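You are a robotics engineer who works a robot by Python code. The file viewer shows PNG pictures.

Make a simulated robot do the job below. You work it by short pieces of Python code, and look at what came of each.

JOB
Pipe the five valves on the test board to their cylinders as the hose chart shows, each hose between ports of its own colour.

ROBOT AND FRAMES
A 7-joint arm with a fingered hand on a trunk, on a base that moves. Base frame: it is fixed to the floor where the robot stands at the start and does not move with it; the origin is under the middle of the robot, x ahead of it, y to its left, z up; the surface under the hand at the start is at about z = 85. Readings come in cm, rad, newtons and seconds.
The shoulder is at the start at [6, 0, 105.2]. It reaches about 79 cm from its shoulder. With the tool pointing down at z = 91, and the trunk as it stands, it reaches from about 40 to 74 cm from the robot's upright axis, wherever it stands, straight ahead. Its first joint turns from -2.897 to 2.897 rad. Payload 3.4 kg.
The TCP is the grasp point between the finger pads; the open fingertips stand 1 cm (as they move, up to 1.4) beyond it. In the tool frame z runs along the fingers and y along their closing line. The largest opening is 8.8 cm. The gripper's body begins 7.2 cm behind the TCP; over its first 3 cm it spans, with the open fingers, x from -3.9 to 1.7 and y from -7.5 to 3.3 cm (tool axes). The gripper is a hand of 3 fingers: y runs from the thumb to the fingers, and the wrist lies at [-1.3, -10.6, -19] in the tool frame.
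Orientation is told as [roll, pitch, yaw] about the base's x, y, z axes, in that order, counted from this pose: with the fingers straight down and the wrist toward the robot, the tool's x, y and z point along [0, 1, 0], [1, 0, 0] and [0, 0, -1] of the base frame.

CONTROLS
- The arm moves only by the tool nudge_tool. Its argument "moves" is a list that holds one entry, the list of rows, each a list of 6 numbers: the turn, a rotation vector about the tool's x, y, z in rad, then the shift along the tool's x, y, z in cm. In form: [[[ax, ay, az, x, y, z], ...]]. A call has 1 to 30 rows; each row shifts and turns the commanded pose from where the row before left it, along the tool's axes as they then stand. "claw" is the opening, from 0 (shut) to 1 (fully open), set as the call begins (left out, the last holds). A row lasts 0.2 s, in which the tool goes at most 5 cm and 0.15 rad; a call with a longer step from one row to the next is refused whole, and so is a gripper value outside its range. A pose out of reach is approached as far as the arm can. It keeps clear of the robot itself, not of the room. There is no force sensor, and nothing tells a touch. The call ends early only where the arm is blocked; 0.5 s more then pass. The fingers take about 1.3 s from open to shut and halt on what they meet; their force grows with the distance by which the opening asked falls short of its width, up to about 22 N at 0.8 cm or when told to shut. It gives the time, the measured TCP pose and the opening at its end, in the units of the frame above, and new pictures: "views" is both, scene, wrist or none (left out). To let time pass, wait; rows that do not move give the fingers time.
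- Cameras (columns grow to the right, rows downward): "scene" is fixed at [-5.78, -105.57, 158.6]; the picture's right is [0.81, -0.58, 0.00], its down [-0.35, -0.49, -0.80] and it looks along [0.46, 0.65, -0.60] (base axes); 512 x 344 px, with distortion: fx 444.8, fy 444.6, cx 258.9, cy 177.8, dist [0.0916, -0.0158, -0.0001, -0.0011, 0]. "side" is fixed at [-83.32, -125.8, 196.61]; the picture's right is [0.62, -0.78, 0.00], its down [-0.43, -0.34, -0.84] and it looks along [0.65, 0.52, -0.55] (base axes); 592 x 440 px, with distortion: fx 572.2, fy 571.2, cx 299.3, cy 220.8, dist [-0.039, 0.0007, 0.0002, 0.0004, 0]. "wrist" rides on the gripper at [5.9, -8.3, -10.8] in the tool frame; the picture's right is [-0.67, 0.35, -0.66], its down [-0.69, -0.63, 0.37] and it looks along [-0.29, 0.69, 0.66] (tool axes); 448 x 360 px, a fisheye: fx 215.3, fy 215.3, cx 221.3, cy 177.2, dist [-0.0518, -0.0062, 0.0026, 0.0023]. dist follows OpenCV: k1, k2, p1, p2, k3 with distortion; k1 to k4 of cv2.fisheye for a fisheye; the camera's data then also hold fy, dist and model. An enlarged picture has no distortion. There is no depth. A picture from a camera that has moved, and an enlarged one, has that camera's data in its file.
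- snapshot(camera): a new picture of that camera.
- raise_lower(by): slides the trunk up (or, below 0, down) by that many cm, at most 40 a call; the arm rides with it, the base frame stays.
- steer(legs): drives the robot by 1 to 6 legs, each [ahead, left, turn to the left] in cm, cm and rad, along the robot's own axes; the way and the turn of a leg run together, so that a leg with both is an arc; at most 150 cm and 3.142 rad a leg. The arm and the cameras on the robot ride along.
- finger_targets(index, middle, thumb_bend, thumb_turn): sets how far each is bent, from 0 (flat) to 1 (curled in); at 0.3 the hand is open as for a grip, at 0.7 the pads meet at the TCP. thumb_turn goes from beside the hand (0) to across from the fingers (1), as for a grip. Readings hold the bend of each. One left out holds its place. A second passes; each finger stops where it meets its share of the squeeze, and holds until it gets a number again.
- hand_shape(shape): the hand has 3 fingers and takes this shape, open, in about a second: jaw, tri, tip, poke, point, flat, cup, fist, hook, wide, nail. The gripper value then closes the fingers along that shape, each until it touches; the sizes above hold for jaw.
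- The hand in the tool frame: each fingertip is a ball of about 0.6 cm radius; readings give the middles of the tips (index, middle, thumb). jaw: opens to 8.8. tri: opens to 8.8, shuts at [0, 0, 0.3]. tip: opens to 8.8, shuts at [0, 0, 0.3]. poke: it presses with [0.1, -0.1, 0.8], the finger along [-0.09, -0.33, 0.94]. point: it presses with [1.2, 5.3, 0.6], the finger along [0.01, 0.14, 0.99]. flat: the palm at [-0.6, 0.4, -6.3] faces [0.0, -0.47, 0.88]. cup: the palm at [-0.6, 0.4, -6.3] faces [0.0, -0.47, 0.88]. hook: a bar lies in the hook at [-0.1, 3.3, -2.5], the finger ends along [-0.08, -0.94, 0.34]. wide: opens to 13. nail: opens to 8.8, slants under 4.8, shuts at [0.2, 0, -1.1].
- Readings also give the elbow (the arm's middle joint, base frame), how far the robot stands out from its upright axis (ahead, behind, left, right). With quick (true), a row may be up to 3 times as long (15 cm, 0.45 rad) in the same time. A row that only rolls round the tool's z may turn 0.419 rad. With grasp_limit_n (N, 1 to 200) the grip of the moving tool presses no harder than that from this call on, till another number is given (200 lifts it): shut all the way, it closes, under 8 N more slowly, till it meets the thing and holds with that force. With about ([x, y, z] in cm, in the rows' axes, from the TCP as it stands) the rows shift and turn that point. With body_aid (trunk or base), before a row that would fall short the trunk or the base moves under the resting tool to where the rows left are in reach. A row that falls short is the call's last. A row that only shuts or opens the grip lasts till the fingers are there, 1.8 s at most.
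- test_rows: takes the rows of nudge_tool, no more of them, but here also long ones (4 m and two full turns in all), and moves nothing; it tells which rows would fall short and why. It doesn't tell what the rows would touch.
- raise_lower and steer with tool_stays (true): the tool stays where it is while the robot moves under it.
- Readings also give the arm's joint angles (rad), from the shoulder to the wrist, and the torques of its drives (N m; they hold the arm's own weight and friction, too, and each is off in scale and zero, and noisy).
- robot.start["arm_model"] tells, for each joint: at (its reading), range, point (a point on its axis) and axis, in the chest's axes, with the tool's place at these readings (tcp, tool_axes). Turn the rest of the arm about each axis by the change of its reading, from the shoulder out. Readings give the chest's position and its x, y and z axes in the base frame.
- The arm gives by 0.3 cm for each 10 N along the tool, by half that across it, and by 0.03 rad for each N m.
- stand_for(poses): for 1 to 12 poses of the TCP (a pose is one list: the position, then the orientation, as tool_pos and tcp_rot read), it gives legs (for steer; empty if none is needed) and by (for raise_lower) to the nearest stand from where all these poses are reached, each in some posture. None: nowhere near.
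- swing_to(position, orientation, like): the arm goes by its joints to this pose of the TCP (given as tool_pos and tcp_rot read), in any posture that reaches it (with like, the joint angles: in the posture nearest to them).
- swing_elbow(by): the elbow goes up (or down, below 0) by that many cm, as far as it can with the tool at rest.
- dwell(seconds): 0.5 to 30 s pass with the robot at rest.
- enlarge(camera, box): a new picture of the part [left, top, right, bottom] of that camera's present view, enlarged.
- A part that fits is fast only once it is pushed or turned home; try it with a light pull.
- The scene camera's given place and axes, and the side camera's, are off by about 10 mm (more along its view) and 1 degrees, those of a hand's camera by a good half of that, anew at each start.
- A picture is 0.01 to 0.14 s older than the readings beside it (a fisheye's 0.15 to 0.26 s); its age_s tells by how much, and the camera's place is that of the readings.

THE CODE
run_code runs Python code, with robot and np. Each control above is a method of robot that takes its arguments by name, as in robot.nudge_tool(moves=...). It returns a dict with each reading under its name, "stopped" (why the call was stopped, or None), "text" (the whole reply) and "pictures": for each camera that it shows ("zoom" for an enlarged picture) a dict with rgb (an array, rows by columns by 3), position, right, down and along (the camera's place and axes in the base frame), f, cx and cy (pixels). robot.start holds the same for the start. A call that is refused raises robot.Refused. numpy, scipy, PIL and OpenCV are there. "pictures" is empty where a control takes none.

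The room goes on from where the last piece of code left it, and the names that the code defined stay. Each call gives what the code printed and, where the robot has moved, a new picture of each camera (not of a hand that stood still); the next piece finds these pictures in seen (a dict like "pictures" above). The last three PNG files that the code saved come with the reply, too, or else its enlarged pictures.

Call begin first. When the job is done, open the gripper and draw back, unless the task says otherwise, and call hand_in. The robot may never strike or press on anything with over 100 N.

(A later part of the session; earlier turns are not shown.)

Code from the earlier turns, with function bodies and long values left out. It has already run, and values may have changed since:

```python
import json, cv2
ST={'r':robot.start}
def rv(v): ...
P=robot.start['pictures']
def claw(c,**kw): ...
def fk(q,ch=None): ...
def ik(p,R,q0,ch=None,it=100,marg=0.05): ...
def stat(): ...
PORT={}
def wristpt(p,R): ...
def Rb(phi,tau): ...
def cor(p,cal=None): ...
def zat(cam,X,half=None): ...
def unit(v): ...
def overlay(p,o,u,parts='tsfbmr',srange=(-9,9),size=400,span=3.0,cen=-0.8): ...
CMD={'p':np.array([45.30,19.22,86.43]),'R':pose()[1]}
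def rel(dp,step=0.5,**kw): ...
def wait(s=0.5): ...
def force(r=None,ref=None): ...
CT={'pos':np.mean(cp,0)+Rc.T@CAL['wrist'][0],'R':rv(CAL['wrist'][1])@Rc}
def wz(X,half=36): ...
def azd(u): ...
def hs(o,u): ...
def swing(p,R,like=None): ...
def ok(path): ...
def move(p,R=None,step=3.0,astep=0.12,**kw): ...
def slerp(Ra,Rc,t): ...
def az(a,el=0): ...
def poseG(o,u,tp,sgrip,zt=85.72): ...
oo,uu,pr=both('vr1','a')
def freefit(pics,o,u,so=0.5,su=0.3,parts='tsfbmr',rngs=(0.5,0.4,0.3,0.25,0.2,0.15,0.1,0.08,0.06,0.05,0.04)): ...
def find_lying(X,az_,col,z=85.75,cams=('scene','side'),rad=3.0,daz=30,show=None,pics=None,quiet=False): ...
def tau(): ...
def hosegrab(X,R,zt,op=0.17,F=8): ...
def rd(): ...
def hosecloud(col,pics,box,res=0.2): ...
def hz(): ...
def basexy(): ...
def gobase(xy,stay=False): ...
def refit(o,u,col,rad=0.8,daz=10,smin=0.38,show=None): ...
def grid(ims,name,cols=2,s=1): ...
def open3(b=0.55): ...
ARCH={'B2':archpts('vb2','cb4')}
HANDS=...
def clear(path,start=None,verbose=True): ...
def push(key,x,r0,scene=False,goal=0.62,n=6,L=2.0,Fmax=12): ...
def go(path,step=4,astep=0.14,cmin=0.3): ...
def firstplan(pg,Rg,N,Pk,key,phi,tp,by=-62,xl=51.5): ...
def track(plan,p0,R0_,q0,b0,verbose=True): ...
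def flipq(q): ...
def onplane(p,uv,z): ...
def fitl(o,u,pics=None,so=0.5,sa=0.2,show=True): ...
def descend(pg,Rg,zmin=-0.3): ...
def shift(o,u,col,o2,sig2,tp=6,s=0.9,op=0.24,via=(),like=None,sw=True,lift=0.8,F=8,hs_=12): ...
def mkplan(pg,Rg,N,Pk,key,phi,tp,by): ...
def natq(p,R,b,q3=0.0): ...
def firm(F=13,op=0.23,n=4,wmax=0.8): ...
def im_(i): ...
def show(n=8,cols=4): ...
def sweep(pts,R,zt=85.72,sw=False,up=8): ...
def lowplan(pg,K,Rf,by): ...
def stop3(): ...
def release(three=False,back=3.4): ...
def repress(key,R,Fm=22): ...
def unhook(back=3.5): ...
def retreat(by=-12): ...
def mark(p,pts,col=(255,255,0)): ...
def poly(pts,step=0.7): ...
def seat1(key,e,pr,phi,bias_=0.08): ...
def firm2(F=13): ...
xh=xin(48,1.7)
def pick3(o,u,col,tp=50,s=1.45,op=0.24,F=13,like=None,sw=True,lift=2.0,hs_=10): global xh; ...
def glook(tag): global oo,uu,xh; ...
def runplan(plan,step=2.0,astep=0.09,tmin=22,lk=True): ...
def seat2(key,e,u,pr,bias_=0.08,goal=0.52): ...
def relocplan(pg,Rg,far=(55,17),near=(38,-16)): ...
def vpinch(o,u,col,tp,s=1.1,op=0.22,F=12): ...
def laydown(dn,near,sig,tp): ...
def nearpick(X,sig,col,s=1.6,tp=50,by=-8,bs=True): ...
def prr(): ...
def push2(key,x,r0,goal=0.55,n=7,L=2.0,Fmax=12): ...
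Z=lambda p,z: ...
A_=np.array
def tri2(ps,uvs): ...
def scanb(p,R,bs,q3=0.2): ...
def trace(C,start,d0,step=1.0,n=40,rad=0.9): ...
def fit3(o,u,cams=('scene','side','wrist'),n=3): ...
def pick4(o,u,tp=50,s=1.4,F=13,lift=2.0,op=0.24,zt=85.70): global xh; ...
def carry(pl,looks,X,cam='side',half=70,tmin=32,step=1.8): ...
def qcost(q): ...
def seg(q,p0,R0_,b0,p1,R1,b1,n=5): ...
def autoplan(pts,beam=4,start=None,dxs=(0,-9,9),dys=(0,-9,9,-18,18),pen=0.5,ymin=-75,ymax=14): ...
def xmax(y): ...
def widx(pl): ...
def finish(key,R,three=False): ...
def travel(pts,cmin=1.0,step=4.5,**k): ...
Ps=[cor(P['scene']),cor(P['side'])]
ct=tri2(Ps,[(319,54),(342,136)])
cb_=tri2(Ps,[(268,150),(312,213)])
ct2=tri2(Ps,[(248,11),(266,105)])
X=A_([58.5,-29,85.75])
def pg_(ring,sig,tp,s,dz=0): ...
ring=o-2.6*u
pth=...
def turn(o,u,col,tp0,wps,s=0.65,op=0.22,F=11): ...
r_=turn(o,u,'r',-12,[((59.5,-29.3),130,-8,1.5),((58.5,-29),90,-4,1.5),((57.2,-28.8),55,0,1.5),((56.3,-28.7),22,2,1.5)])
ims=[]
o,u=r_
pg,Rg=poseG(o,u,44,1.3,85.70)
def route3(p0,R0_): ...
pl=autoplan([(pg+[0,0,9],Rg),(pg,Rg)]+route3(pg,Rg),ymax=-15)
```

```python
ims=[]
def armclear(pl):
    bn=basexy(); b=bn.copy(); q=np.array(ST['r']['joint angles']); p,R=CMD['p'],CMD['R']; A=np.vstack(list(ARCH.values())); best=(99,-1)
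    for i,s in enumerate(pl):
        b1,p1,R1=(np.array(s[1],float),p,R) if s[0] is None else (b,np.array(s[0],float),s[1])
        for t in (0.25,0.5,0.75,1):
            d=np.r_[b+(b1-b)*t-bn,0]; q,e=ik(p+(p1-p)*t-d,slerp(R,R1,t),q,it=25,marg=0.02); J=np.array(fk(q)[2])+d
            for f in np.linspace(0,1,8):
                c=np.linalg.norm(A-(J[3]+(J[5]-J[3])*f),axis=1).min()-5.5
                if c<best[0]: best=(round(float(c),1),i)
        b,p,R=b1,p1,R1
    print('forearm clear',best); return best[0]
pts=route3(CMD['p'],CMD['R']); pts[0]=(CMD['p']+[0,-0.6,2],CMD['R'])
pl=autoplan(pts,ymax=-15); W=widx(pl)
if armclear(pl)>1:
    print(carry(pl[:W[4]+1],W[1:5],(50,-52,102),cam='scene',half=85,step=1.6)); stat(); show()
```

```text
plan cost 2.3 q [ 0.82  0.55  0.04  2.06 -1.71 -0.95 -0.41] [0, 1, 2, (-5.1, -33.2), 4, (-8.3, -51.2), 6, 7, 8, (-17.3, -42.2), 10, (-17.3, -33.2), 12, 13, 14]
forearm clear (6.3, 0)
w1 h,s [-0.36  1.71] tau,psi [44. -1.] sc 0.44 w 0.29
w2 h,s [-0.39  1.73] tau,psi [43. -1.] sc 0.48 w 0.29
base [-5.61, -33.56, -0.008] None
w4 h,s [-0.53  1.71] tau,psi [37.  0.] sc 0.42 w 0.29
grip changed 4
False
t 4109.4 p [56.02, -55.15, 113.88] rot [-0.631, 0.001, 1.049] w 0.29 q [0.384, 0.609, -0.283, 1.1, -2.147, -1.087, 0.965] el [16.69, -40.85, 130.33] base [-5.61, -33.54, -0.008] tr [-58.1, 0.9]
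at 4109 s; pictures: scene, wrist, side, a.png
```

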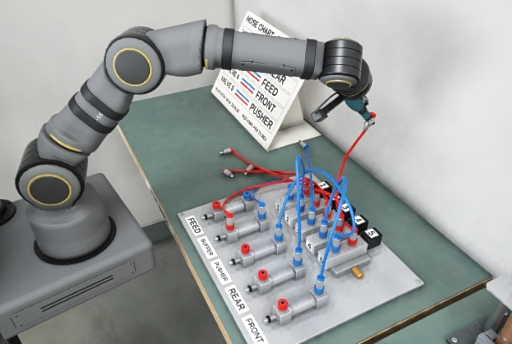

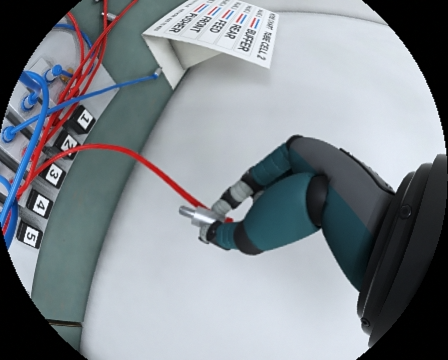

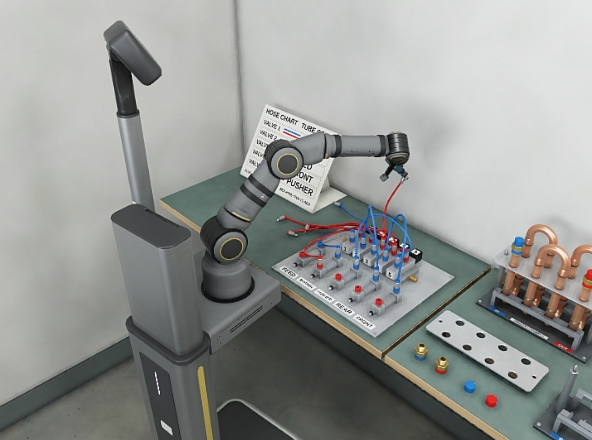

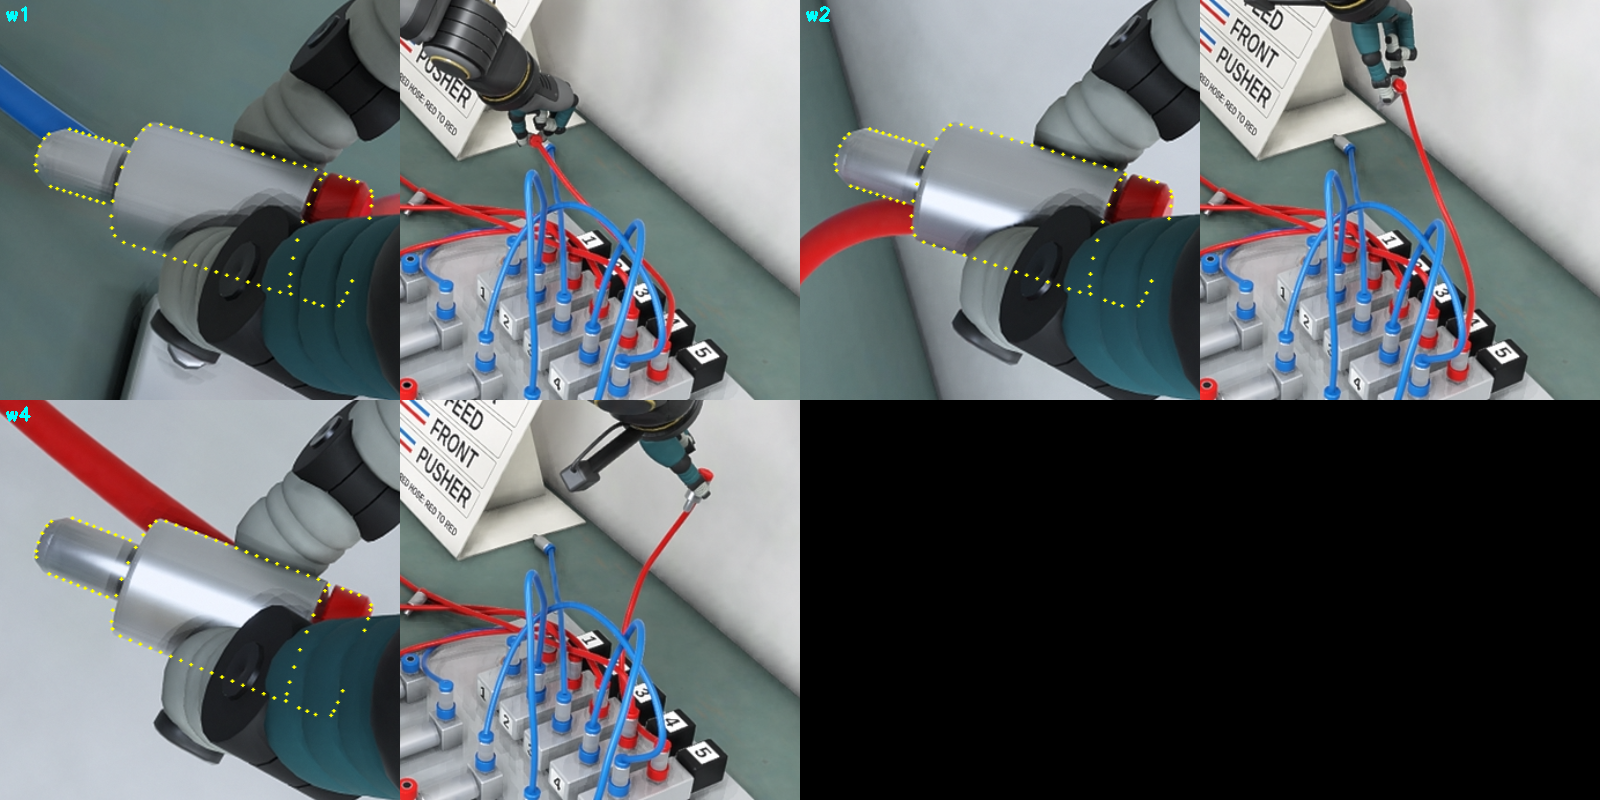

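```python
ims=[]
pts=[(A_([56,-57,113.]),Rb(-20,72)),(A_([54,-64,110.]),Rb(12,70)),(A_([50,-73,106.]),Rb(35,62)),(A_([42,-77,103.]),Rb(30,52)),(A_([32,-76,101.]),Rb(12,45)),(A_([26,-66,100.]),Rb(-10,42)),(A_([27.5,-55,98.]),Rb(-15,40)),(PORT['cr3']+[0,0,5.5],Rb(-15,40)),(PORT['cr3']+[0,0,2],Rb(-15,36))]
clear(pts); pl=autoplan(pts,ymax=-15); W=widx(pl)
def carry(pl,looks,X,cam='side',half=70,tmin=30,step=1.8,hmin=-0.62):
    for k,s_ in enumerate(pl):
        if not runplan([s_],step=step,astep=0.1,lk=False): print('stop',k); return False
        if k in looks:
            wait(); sc=glook('w%d'%k); ims.append(zat(cam,A_(X,float),half))
            if tau()<tmin or sc<0.28 or hs(oo,uu)[0]<hmin: print('grip changed',k); return False
    return True
if armclear(pl)>1:
    print(carry(pl[:W[3]+1],W[0:4],(50,-60,100),cam='side',half=70,step=1.6)); stat(); show()
```

```text
clear [(0, 8.0, 'cam', 'B2'), (1, 7.5, 'idx', 'B4'), (2, 5.4, 'idx', 'B4'), (3, 6.6, 'idx', 'B4'), (4, 6.4, 'idx', 'B4'), (5, 5.8, 'tips', 'B4'), (6, 6.5, 'tips', 'B2'), (7, 5.2, 'idx', 'V1'), (8, 3.0, 'idx', 'V1')]
plan cost 4.3 q [ 0.12  0.56  0.1   2.14 -0.73 -0.69 -0.87] [(-8.3, -51.5), 1, (-8.9, -69.5), 3, (-9.7, -75.0), 5, 6, (-18.7, -75.0), 8, (-27.7, -57.0), 10, 11, 12, 13]
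forearm clear (15.7, 1)
base [-7.65, -51.1, -0.01] None
w1 h,s [-0.49  1.62] tau,psi [31. -1.] sc 0.41 w 0.31
base [-9.08, -69.63, -0.016] None
w3 h,s [-0.33  1.78] tau,psi [30.  9.] sc 0.13 w 0.0
grip changed 3
False
t 4122.6 p [53.98, -64.14, 109.97] rot [-0.347, -0.001, 1.78] w 0.0 q [0.054, 1.042, -0.197, 0.414, -2.248, -1.616, 1.164] el [20.82, -71.79, 121.06] base [-9.08, -69.61, -0.016] tr [-58.1, 0.9]
at 4123 s; pictures: scene, wrist, side, a.png
```

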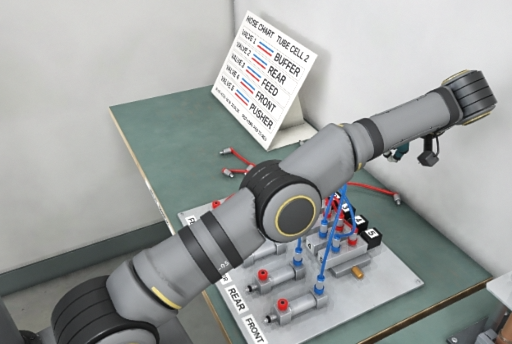

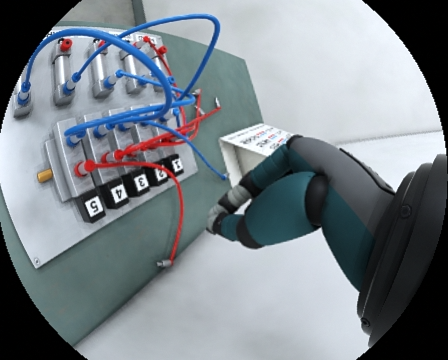

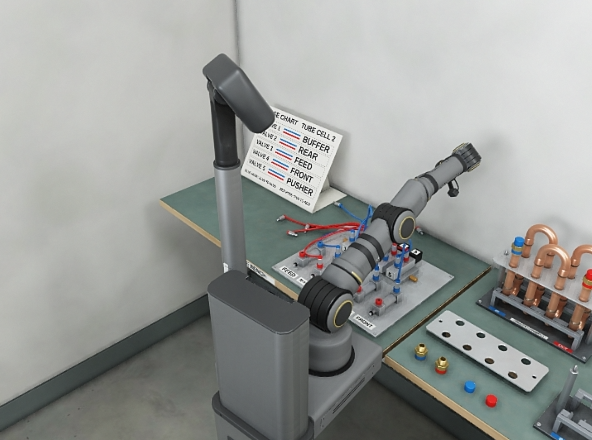

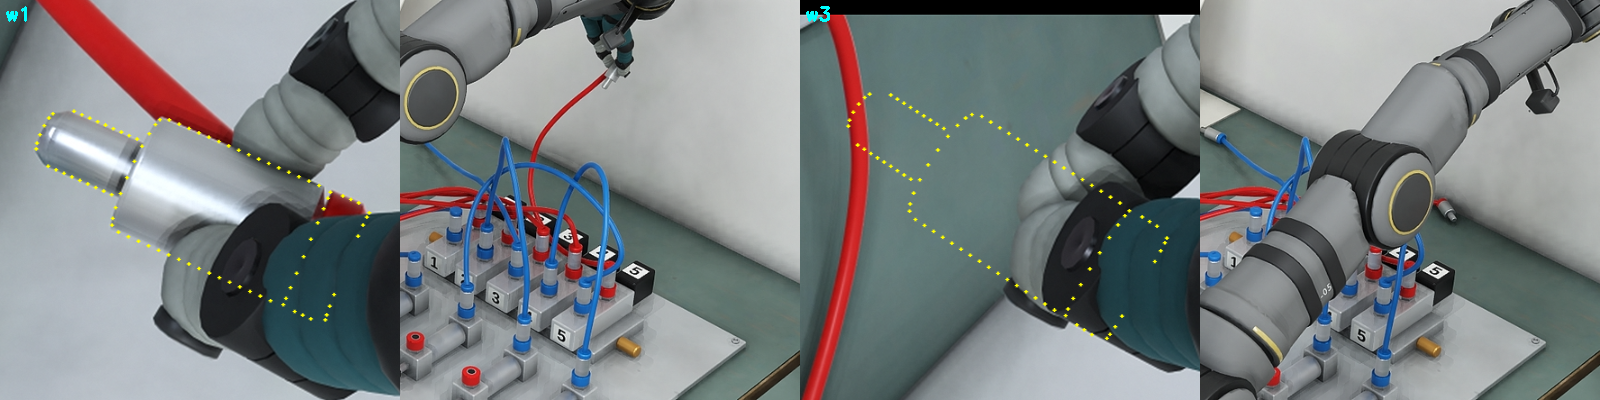

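```python
ims=[]
claw(0.23)
X=A_([62,-55,88.]); pw1=zat('wrist',X,80)
print(travel([(A_([50,-60,118.]),Rb(0,65)),(A_([52,-42,114.]),Rb(-50,75)),(A_([56,-38,106.]),Rb(-100,85))],ymax=-22)); wait(); stat()
ps=[zat('scene',X,55),zat('side',X,50),pw1]; pw2=zat('wrist',X,80)
Cr=hosecloud('r',ps,[(50,75),(-64,-42),(85.2,96)],res=0.22); print(len(Cr))
ims+=ps+[pw2]; grid([cv2.resize(p['rgb'],(int(440*p['rgb'].shape[1]/p['rgb'].shape[0]),440)) for p in ps+[pw2]],'a.png',2)
```

```text
plan cost 5.5 q [-0.46  0.76 -0.82  1.22 -2.56 -0.73  2.93] [0, (-9.1, -51.6), 2, (-9.1, -33.6), 4]
base [-9.21, -51.22, -0.008] None
base [-8.9, -33.93, -0.011] None
True
t 4138.2 p [56.01, -38.04, 105.88] rot [-0.09, -0.001, -0.175] w 1.79 q [-0.541, 0.82, -0.976, 1.229, -2.403, -0.763, 2.866] el [15.9, -26.02, 127.18] base [-8.9, -33.95, -0.011] tr [-58.1, 0.9]
3141
at 4138 s; pictures: scene, wrist, side, a.png
```

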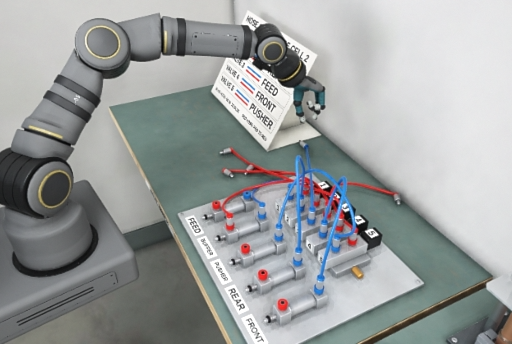

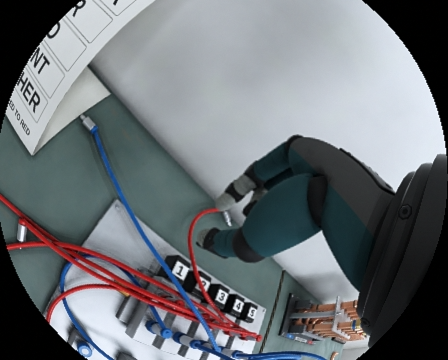

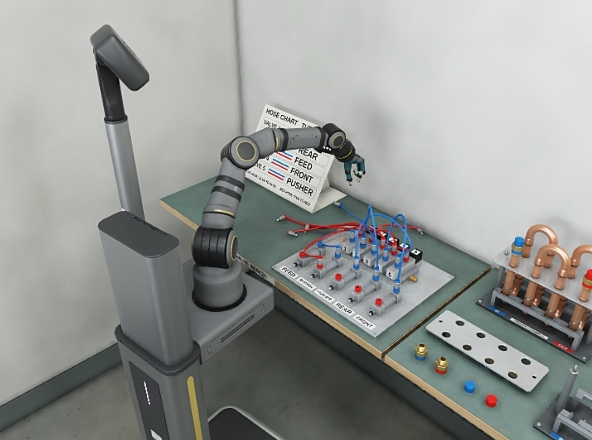

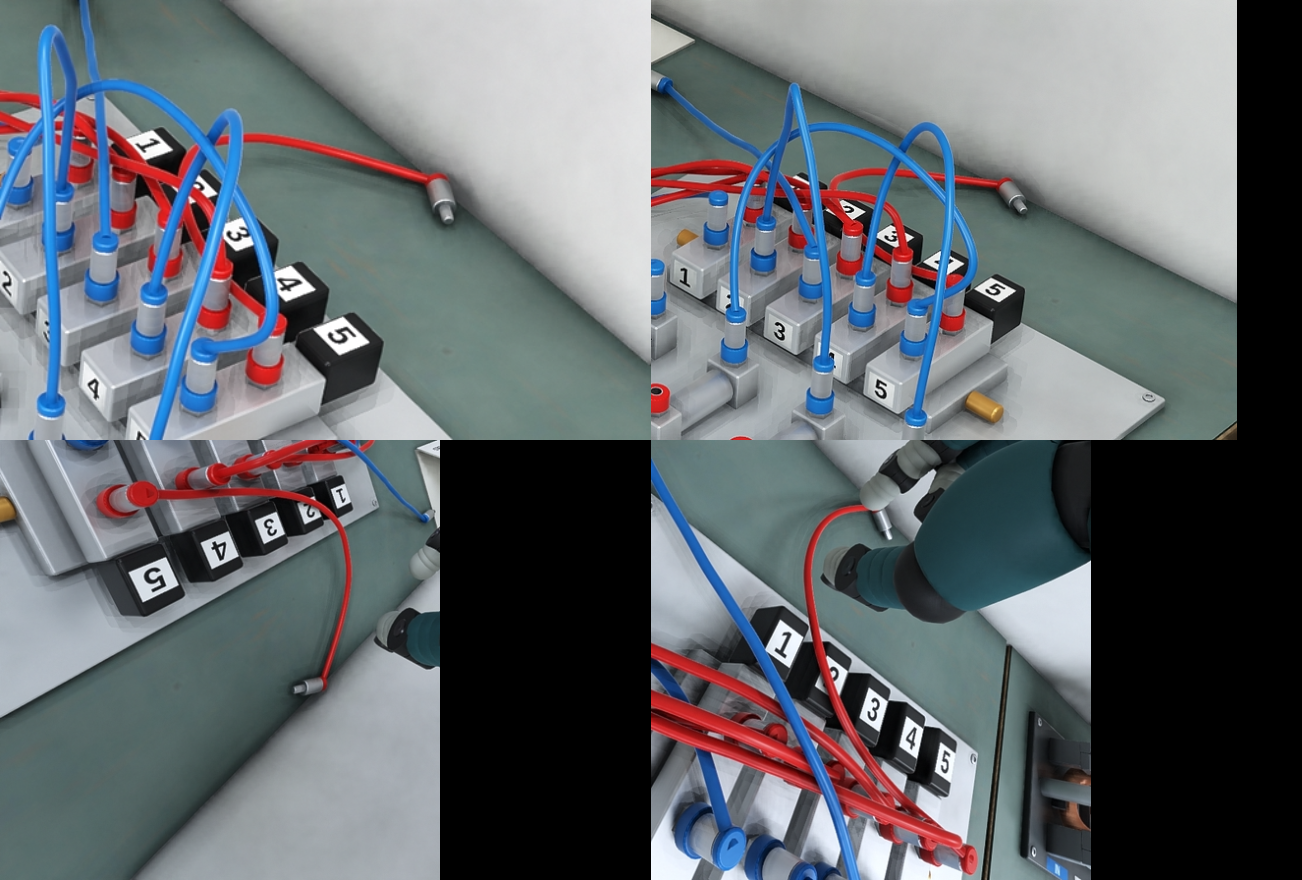

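```python
ims=[]
Cr=hosecloud('r',[ps[0],ps[1],pw1],[(52,75),(-62,-42),(85.2,96)],res=0.2)
tr_=trace(Cr,(58,-47.5,91),(1,0,-0.3),n=25); print(tr_.round(1))
tr0=trace(Cr,tr_[0],(-1,-0.5,0.2),n=10); print(tr0.round(1))
grid([cv2.resize(mark(p,np.vstack([tr_,tr0])),(int(400*p['rgb'].shape[1]/p['rgb'].shape[0]),400)) for p in ps+[pw2]],'a.png',2)
```

```text
[[ 57.7 -47.5  90.7]
 [ 58.5 -47.3  90.3]
 [ 60.  -47.4  90.2]
 [ 60.9 -47.2  89.8]
 [ 62.1 -47.3  89.4]
 [ 63.1 -47.2  88.9]
 [ 64.1 -47.2  88.4]
 [ 65.1 -47.1  87.8]
 [ 66.  -46.9  87.2]
 [ 66.8 -46.6  86.6]
 [ 67.4 -46.2  85.9]
 [ 68.  -46.   85.6]]
[[ 57.5 -47.6  90.7]
 [ 56.5 -48.1  91. ]
 [ 55.6 -48.7  91.4]
 [ 54.7 -49.4  91.7]
 [ 53.9 -50.   91.9]
 [ 53.3 -50.6  92.1]]
at 4138 s; pictures: a.png
```

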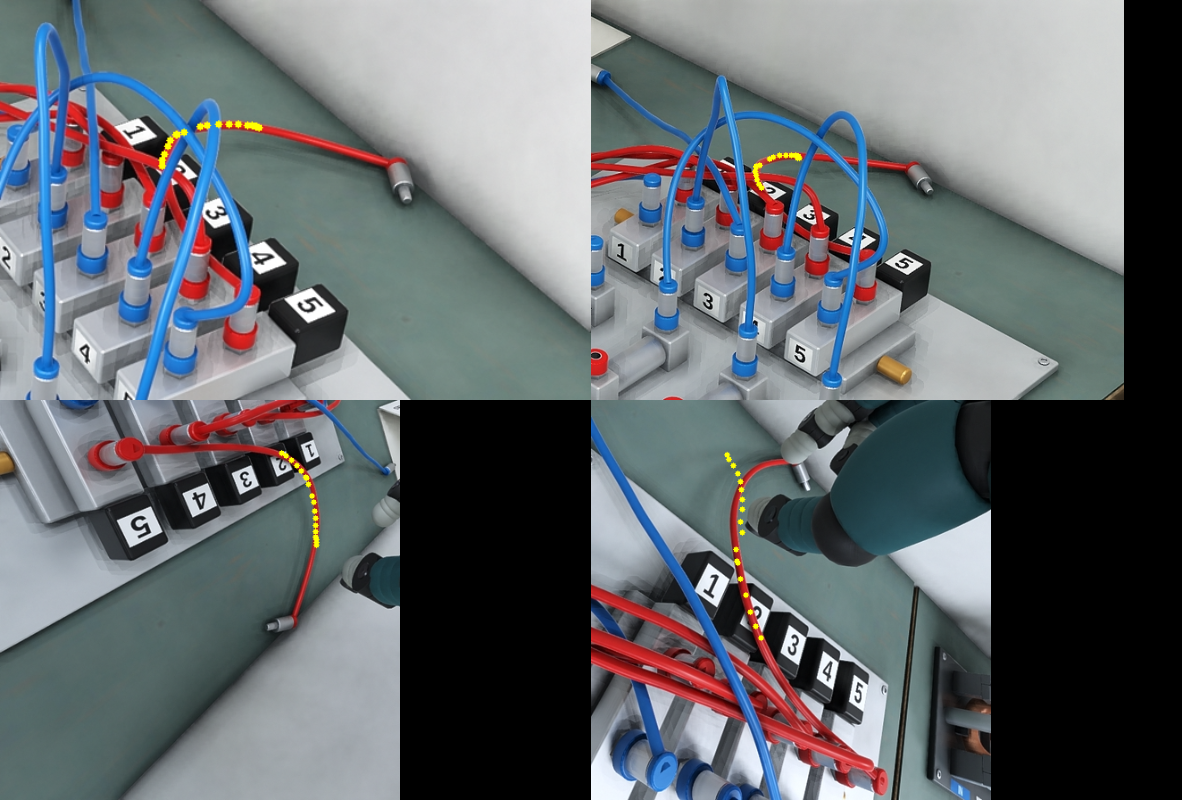

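```python
ims=[]
Cr=hosecloud('r',[ps[0],ps[1],pw1,pw2],[(52,75),(-62,-42),(85.2,96)],res=0.2)
tr_=trace(Cr,(57,-47.8,90.9),(1,0,-0.3),n=25); print(tr_.round(1))
ARCH['sol']=np.vstack([poly([(x,-41-(x-55)*0.14,90),(x-3.4,-66-(x-55)*0.14,90)]) for x in (55,57,59)])
def hoseposes(X,d,b,lim=55.5):
    "hand poses whose closing line is square to the hose"
    out=[]
    for phi in range(-180,180,10):
        for t in range(30,151,10):
            for ro in (-30,-15,0,15,30):
                R=Rb(phi,t); R=R@rv(np.radians([0,0,ro]))
                if abs(R[:,1]@d)>0.12 or abs(R[:,2]@d)>0.8 or R[2,2]>-0.45: continue
                wp=wristpt(X,R); r=np.linalg.norm(wp-np.r_[b[0]+6,b[1],111])
                if r>lim or wp[2]<96: continue
                c=clear([(X,R)],start=(X+[0,0,5],R),verbose=False); out.append((round(c,1),phi,t,ro,round(r,1),wp.round(0).tolist()))
    return sorted(out,reverse=True)
for i in range(2,len(tr_)-1,2):
    d=unit(tr_[i+1]-tr_[i-1]); r=hoseposes(tr_[i],d,(-4.5,-30)); print(i,tr_[i].round(1),r[:2])
```

```text
[[ 57.  -47.8  90.9]
 [ 57.8 -47.5  90.7]]
at 4138 s; pictures: none, as the robot has not moved
```

```python
Cr=hosecloud('r',[ps[1],pw2],[(56,75),(-60,-42),(85.2,92)],res=0.2)
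tr_=trace(Cr,(57.5,-47.6,90.7),(1,0,-0.3),n=25); print(tr_.round(1))
Cr2=hosecloud('r',[ps[0],pw2],[(56,75),(-60,-42),(85.2,92)],res=0.2)
tr2=trace(Cr2,(57.5,-47.6,90.7),(1,0,-0.3),n=25); print(tr2[::2].round(1))
for i in range(3,min(len(tr_)-1,12),2):
    d=unit(tr_[i+1]-tr_[i-1]); r=hoseposes(tr_[i],d,(-4.5,-30)); print(i,tr_[i].round(1),r[:3])
grid([cv2.resize(mark(p,tr_),(int(400*p['rgb'].shape[1]/p['rgb'].shape[0]),400)) for p in ps+[pw2]],'a.png',2)
```

```text
[[ 57.5 -47.7  90.7]
 [ 58.4 -47.5  90.2]
 [ 59.3 -47.3  89.7]
 [ 60.4 -46.9  89.5]
 [ 61.4 -46.7  89.2]
 [ 62.5 -46.8  88.8]
 [ 63.6 -46.9  88.4]
 [ 64.7 -47.2  88. ]
 [ 65.5 -47.4  87.7]
 [ 66.7 -48.2  87.3]
 [ 67.6 -48.7  86.9]
 [ 68.3 -49.3  86.6]
 [ 69.3 -50.2  86.4]
 [ 70.  -51.   86.2]
 [ 70.7 -51.9  86. ]
 [ 71.4 -52.7  85.8]
 [ 71.8 -53.3  85.6]]
[[ 57.4 -47.7  90.8]]
3 [ 60.4 -46.9  89.5] [(0.2, 170, 110, -30, np.float64(48.8), [50.0, -36.0, 105.0]), (0.2, 170, 100, -30, np.float64(51.5), [52.0, -37.0, 107.0]), (0.2, 170, 90, -30, np.float64(54.6), [56.0, -37.0, 108.0])]
5 [ 62.5 -46.8  88.8] [(2.3, -170, 110, 15, np.float64(54.8), [56.0, -37.0, 107.0]), (2.1, 160, 110, -15, np.float64(55.2), [56.0, -34.0, 105.0]), (1.9, -180, 110, 0, np.float64(53.9), [55.0, -36.0, 106.0])]
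7 [ 64.7 -47.2  88. ] [(1.9, 160, 120, -15, np.float64(55.1), [56.0, -33.0, 102.0]), (1.9, 150, 120, -30, np.float64(55.3), [56.0, -32.0, 101.0]), (1.8, 170, 120, 0, np.float64(55.2), [56.0, -35.0, 104.0])]
9 [ 66.7 -48.2  87.3] []
11 [ 68.3 -49.3  86.6] [(-2.5, -30, 50, 15, np.float64(55.5), [51.0, -52.0, 100.0])]
at 4138 s; pictures: a.png
```

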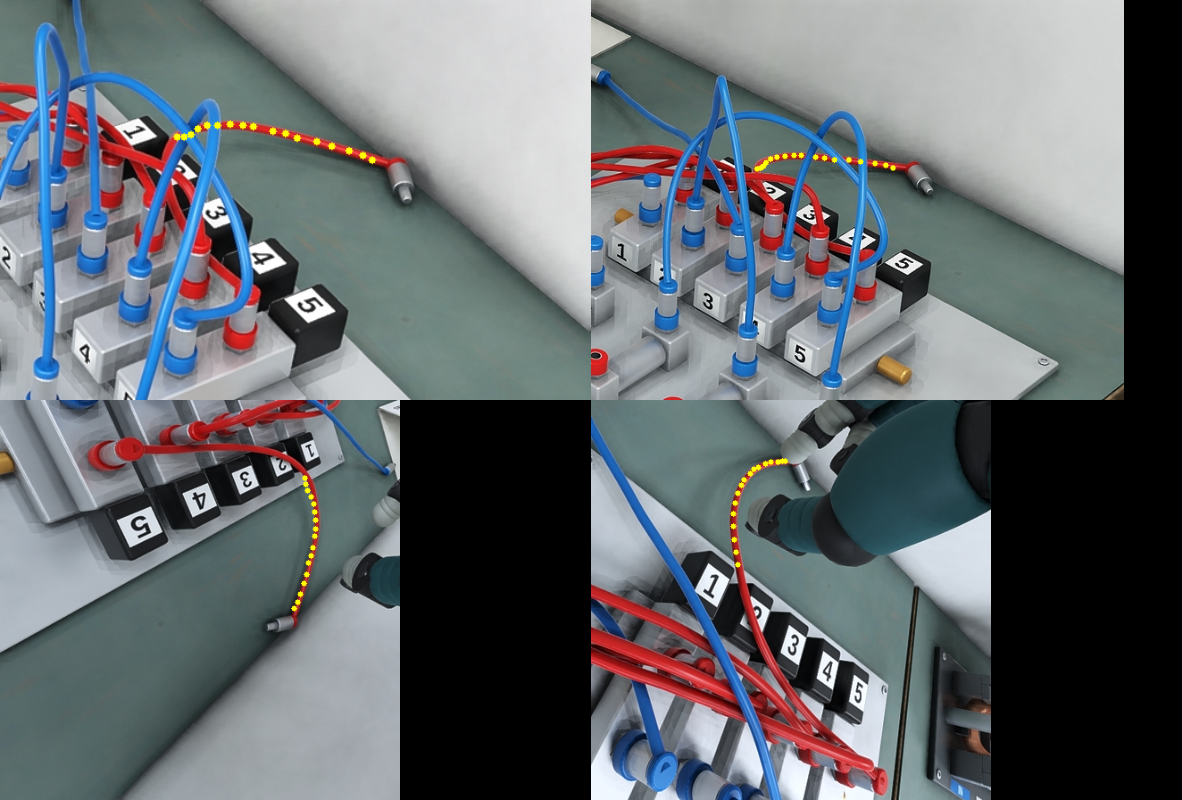

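```python
ims=[]
X=A_([64.0,-47.0,88.25]); R_=Rb(172,120)
pts=[(X+[-1,1,8],R_),(X,R_),(X+[-1,1,4],R_),(A_([60,-43,97.]),Rb(-160,112)),(A_([57.5,-40,99.]),Rb(-125,104)),(A_([56.5,-39.5,97.]),Rb(-100,100)),(A_([56.5,-40,92.]),Rb(-100,96))]
clear(pts); print(np.round(wristpt(X,R_),1))
for b in [(-4.3,-29)]:
    for q3 in (0,-0.4): print([np.round(x,2).tolist() for x in natq(X,R_,b,q3)],[np.round(x,2).tolist() for x in natq(*pts[-1],b,q3)])
```

```text
clear [(0, 5.8, 'tips', 'sol'), (1, 1.9, 'body', 'sol'), (2, 2.1, 'body', 'sol'), (3, 3.1, 'tips', 'sol'), (4, 5.3, 'tips', 'sol'), (5, 4.2, 'tips', 'B3'), (6, -0.1, 'tips', 'B3')]
[ 55.  -35.  104.1]
[[0.1, 1.18, -0.0, 0.94, -1.0, 0.81, 2.42], [0.1, 1.18, 0.0, 0.94, 2.14, -0.81, -0.72]] [[0.26, 0.71, 0.0, 1.56, 0.57, 0.27, -0.57], [0.26, 0.71, -0.0, 1.56, -2.57, -0.27, 2.57]]
[[-0.09, 1.22, -0.4, 0.94, -0.54, 0.7, 2.26], [-0.09, 1.22, -0.4, 0.94, 2.6, -0.7, -0.88]] [[-0.03, 0.75, -0.4, 1.56, 1.11, 0.4, -0.92], [-0.03, 0.75, -0.4, 1.56, -2.03, -0.4, 2.22]]
at 4138 s; pictures: none, as the robot has not moved
```

```python
ims=[]
def swingclear(q1):
    q0=np.array(ST['r']['joint angles']); best=(99,'',''); zmin=999
    for t in np.linspace(0,1,15):
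        p,R=fk(q0+(q1-q0)*t)[:2]; zmin=min(zmin,p[2],(p+R@CT['pos'])[2])
        for k,Aa in ARCH.items():
            for nm,c,r_ in HANDS:
                d=np.linalg.norm(Aa-(p+R@np.array(c)),axis=1).min()-r_-0.3
                if d<best[0]: best=(round(float(d),1),nm,k)
    print('swing clear',best,'zmin %.0f'%zmin); return best[0]
move([50,-30,112.],step=4); gobase((-4.3,-29),True)
pt,Rt=A_([54,-36,108.]),Rb(175,115); qs=[a for a in natq(pt,Rt,basexy(),-0.1) if a[5]>0 and a[6]>0]; print(qs)
if qs and swingclear(qs[0])>4:
    swing(pt,Rt,like=qs[0]); stat(); claw(0.22)
    print(go([(X+[-1,1,8],R_),(X+[-0.3,0.3,5],R_)])); wait(); stat()
    pw3=zat('wrist',X,50); pS=zat('side',X,30)
    Cr=hosecloud('r',[pS,pw3],[(59,69),(-52,-43),(86,91)],res=0.15); tr3=trace(Cr,(61,-46.8,89.3),(1,0,-0.3),n=8); print(tr3.round(2))
    ims+=[mark(pw3,tr_),mark(pS,tr3),mark(pw3,tr3)]; show()
```

```text
base [-4.47, -28.94, -0.012] None
[array([-0.18,  0.45, -0.1 ,  1.5 , -0.79,  1.06,  2.25])]
swing clear (12.6, 'idx', 'B5') zmin 108
t 4144.1 p [53.91, -36.03, 108.03] rot [0.436, -0.004, -1.659] w 1.79 q [-0.208, 0.449, -0.127, 1.496, -0.777, 1.058, 2.241] el [15.74, -26.7, 132.78] base [-4.48, -28.95, -0.012] tr [-58.1, 0.9]
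True
t 4147.3 p [63.69, -46.83, 93.14] rot [0.522, 0.0, -1.713] w 1.79 q [0.0, 1.082, -0.19, 0.988, -0.763, 0.792, 2.3] el [26.19, -29.77, 120.29] base [-4.48, -28.95, -0.012] tr [-58.6, 0.4]
[[ 65.   -47.43  88.06]
 [ 65.59 -47.58  87.73]
 [ 66.63 -48.34  87.36]
 [ 67.46 -48.89  86.99]
 [ 68.35 -49.59  86.78]
 [ 68.85 -50.19  86.68]]
at 4147 s; pictures: scene, wrist, side, a.png
```

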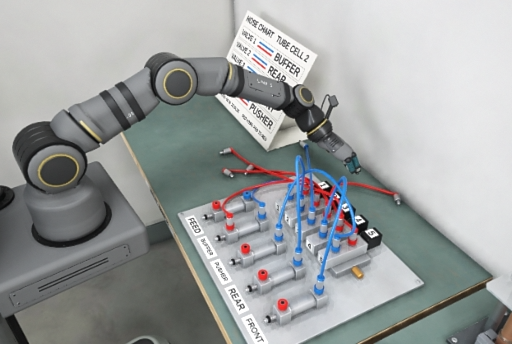

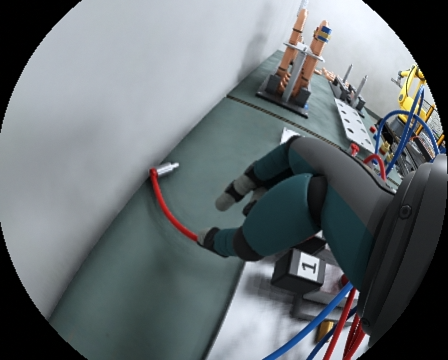

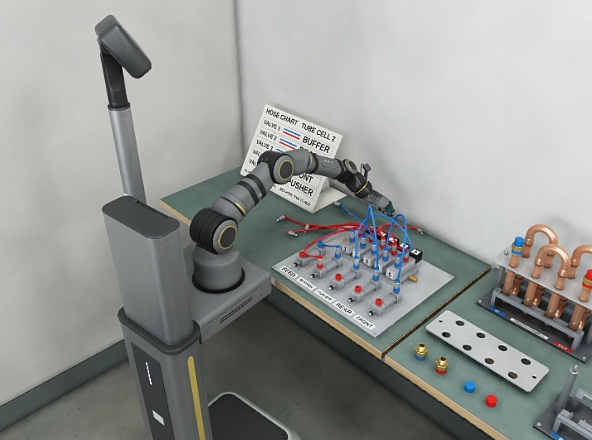

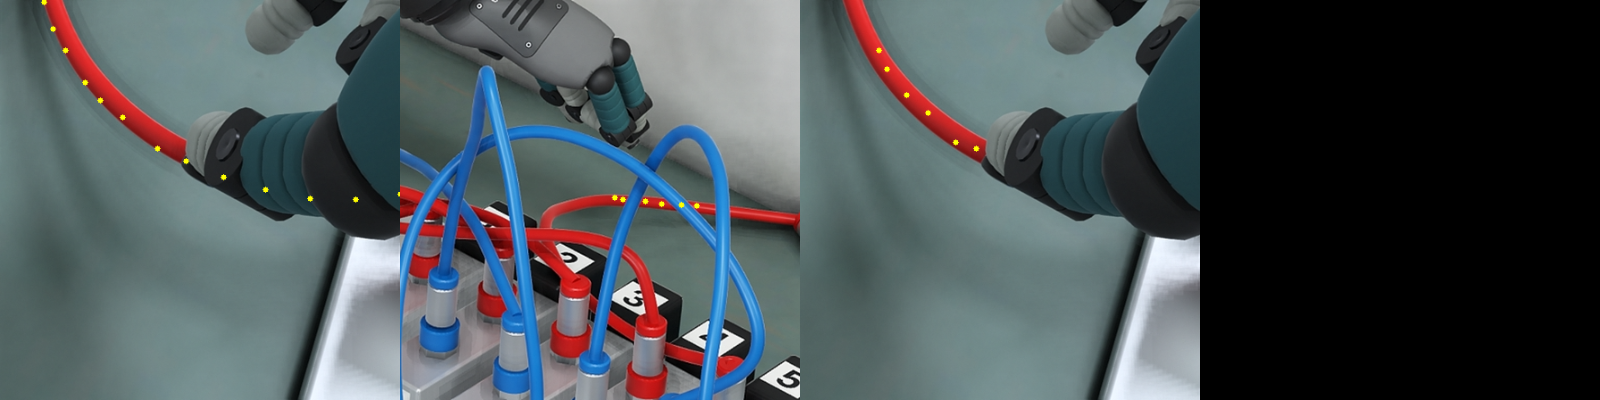

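```python
ims=[]
X=A_([64.3,-47.2,88.2]); R_=Rb(166,120)
if hosegrab(X,R_,88.0,op=0.22,F=10):
    rel([-0.7,0.7,3],step=1.0); wait(); ims.append(zat('side',A_([62,-48,92.]),50))
    pts=[(A_([61,-44,97.]),Rb(-170,114)),(A_([58.5,-41,100.]),Rb(-135,106))]
    if go(pts,step=1.3,astep=0.08):
        wait(); ims.append(zat('side',A_([62,-44,94.]),50)); ims.append(zat('scene',A_([62,-44,94.]),50))
stat(); show()
```

```text
hose pinch w 0.01 [[0.22, 0.63, 0.3], [-0.67, -0.3, -4.53], [-0.02, -0.73, 0.41]]
t 4161.6 p [58.53, -41.12, 100.19] rot [0.282, 0.001, -0.789] w 0.01 q [0.372, 0.609, 0.246, 1.511, -0.7, 0.428, 1.208] el [18.59, -34.91, 130.97] base [-4.48, -28.95, -0.012] tr [-58.6, 0.4]
at 4162 s; pictures: scene, wrist, side, a.png
```

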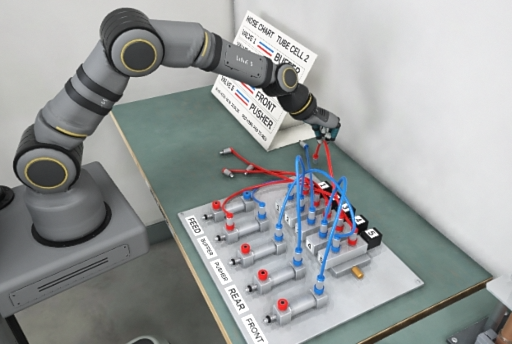

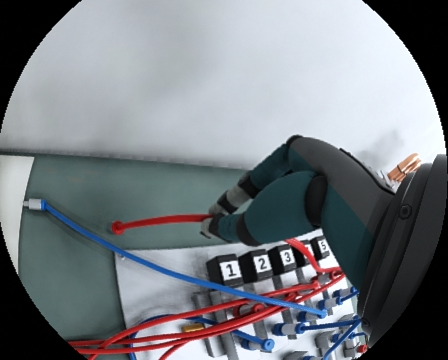

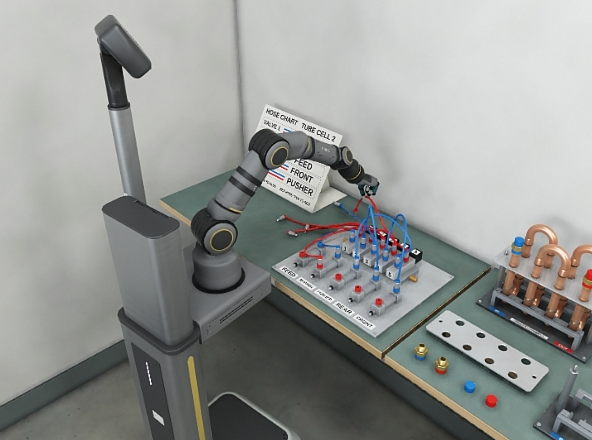

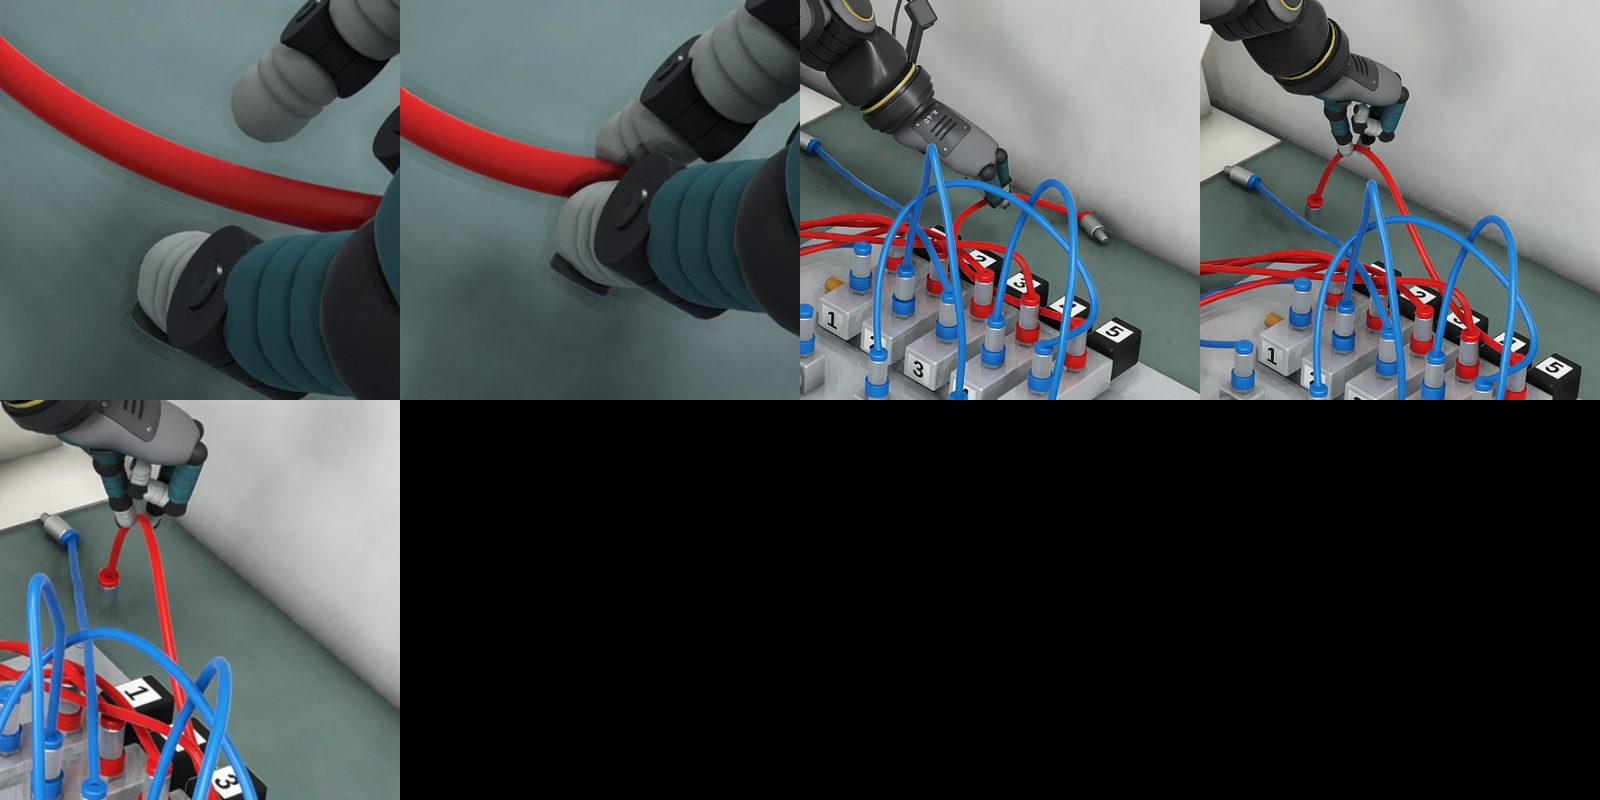

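```python
ims=[]
def hang(X0,col='r',cams=('scene','side')):
    "fit a hanging plug"
    ps=[wz(X0) if c=='wrist' else zat(c,X0) for c in cams]; best=None
    for d in [(0,0,0),(0.8,0,0),(-0.8,0,0),(0,0.8,0),(0,-0.8,0),(0,0,0.8),(0,0,-0.8)]:
        r=freefit(ps,X0+A_(d),A_([0,0,-1.]),so=1.5,su=0.15)
        if best is None or r[2]>best[2]: best=r
    for p in ps: ims.append(overlay(p,best[0],best[1],size=400))
    print('  hang',best[0].round(2),best[1].round(2),'sc %.2f'%best[2]); return best
go([(A_([57.5,-38.5,98.5]),Rb(-112,102))],step=1.2,astep=0.07); wait(1.5)
X=A_([60,-31,90.]); ps=[zat('scene',X,28),zat('side',X,30),zat('wrist',X,60)]; ims+=ps; stat(); show()
```

```text
t 4166.1 p [57.53, -38.5, 98.57] rot [0.215, 0.004, -0.384] w 0.01 q [0.637, 0.675, 0.567, 1.543, -0.618, 0.384, 0.653] el [17.38, -38.62, 129.98] base [-4.48, -28.95, -0.012] tr [-58.6, 0.4]
at 4166 s; pictures: scene, wrist, side, a.png
```

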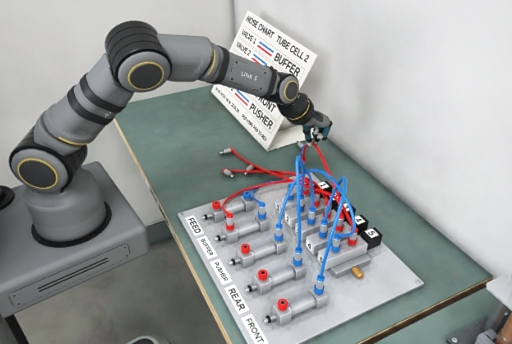

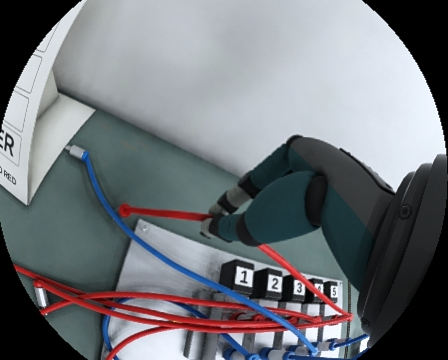

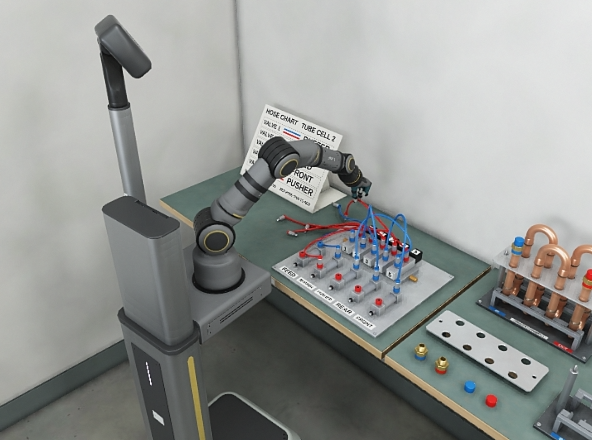

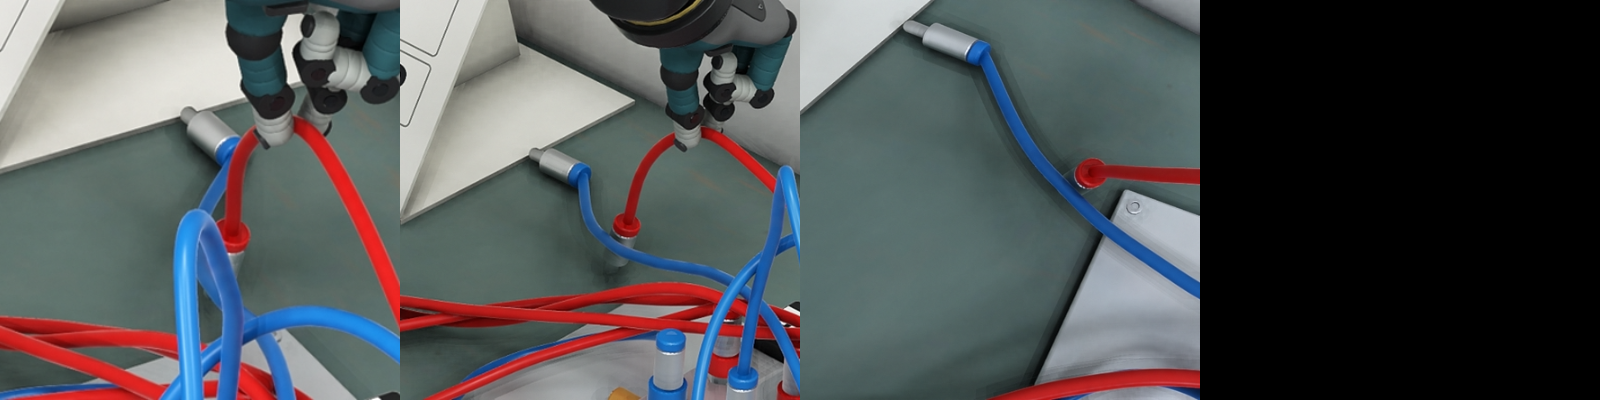

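```python
ims=[]
rel([0.8,-0.5,3.5],step=0.8); wait(1.0); go([(A_([57,-38,102.]),Rb(-105,104))],step=1.0,astep=0.06); wait(1.5)
X=A_([59,-31,91.]); ps=[zat('scene',X,28),zat('side',X,30),zat('wrist',X,60)]; ims+=ps; stat(); show()
```

```text
t 4171.6 p [56.96, -38.39, 101.91] rot [0.245, 0.003, -0.266] w 0.01 q [0.827, 0.688, 0.794, 1.517, -0.525, 0.473, 0.407] el [15.53, -40.99, 129.96] base [-4.48, -28.95, -0.012] tr [-58.6, 0.4]
at 4172 s; pictures: scene, wrist, side, a.png
```

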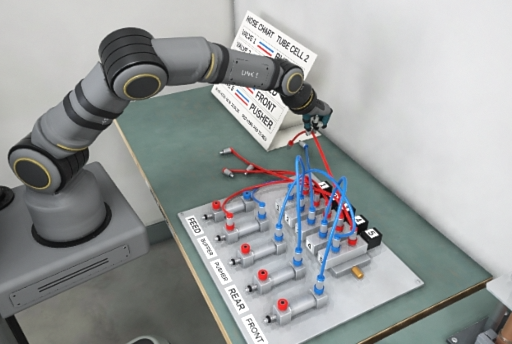

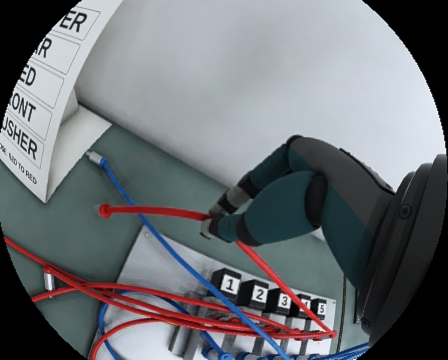

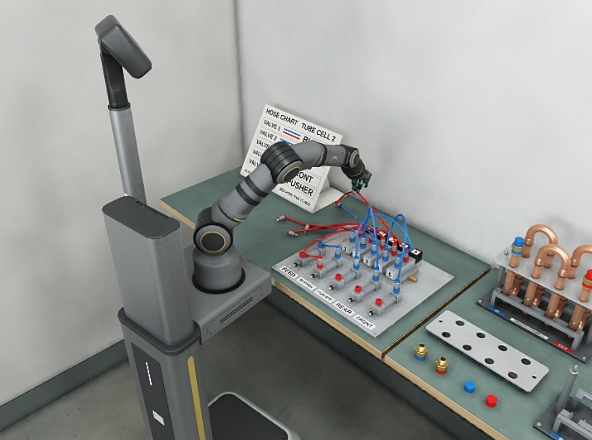

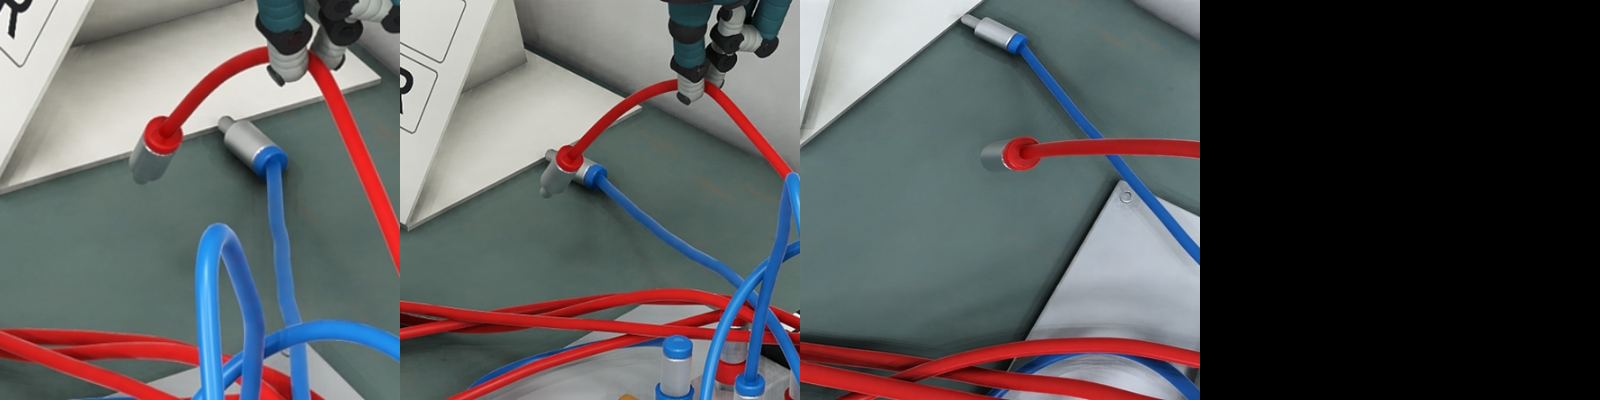

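```python
ims=[]
move([57,-39.6,100.5],step=1.0); move([57.3,-38.6,96.],step=1.0); wait(); ims.append(zat('side',A_([59,-31,90.]),30))
move([57.3,-38.2,93.5],Rb(-102,102),step=0.8); wait(); ims.append(zat('side',A_([59,-31,90.]),30))
move([57.3,-38.0,91.5],Rb(-100,98),step=0.8); wait(); ims.append(zat('side',A_([59,-31,90.]),30))
claw(0.22); wait(); move([58,-34,100.],Rb(-95,92),step=2); wait()
X=A_([59,-29,86.]); ims+=[zat('scene',X,28),zat('side',X,30),zat('wrist',X,60)]; stat(); show()
```

```text
t 4182.2 p [58.15, -34.02, 100.15] rot [0.034, 0.004, -0.087] w 1.99 q [0.581, 0.691, 0.653, 1.473, -0.663, 0.503, 0.396] el [18.11, -37.53, 129.61] base [-4.48, -28.95, -0.012] tr [-58.6, 0.4]
at 4182 s; pictures: scene, wrist, side, a.png
```

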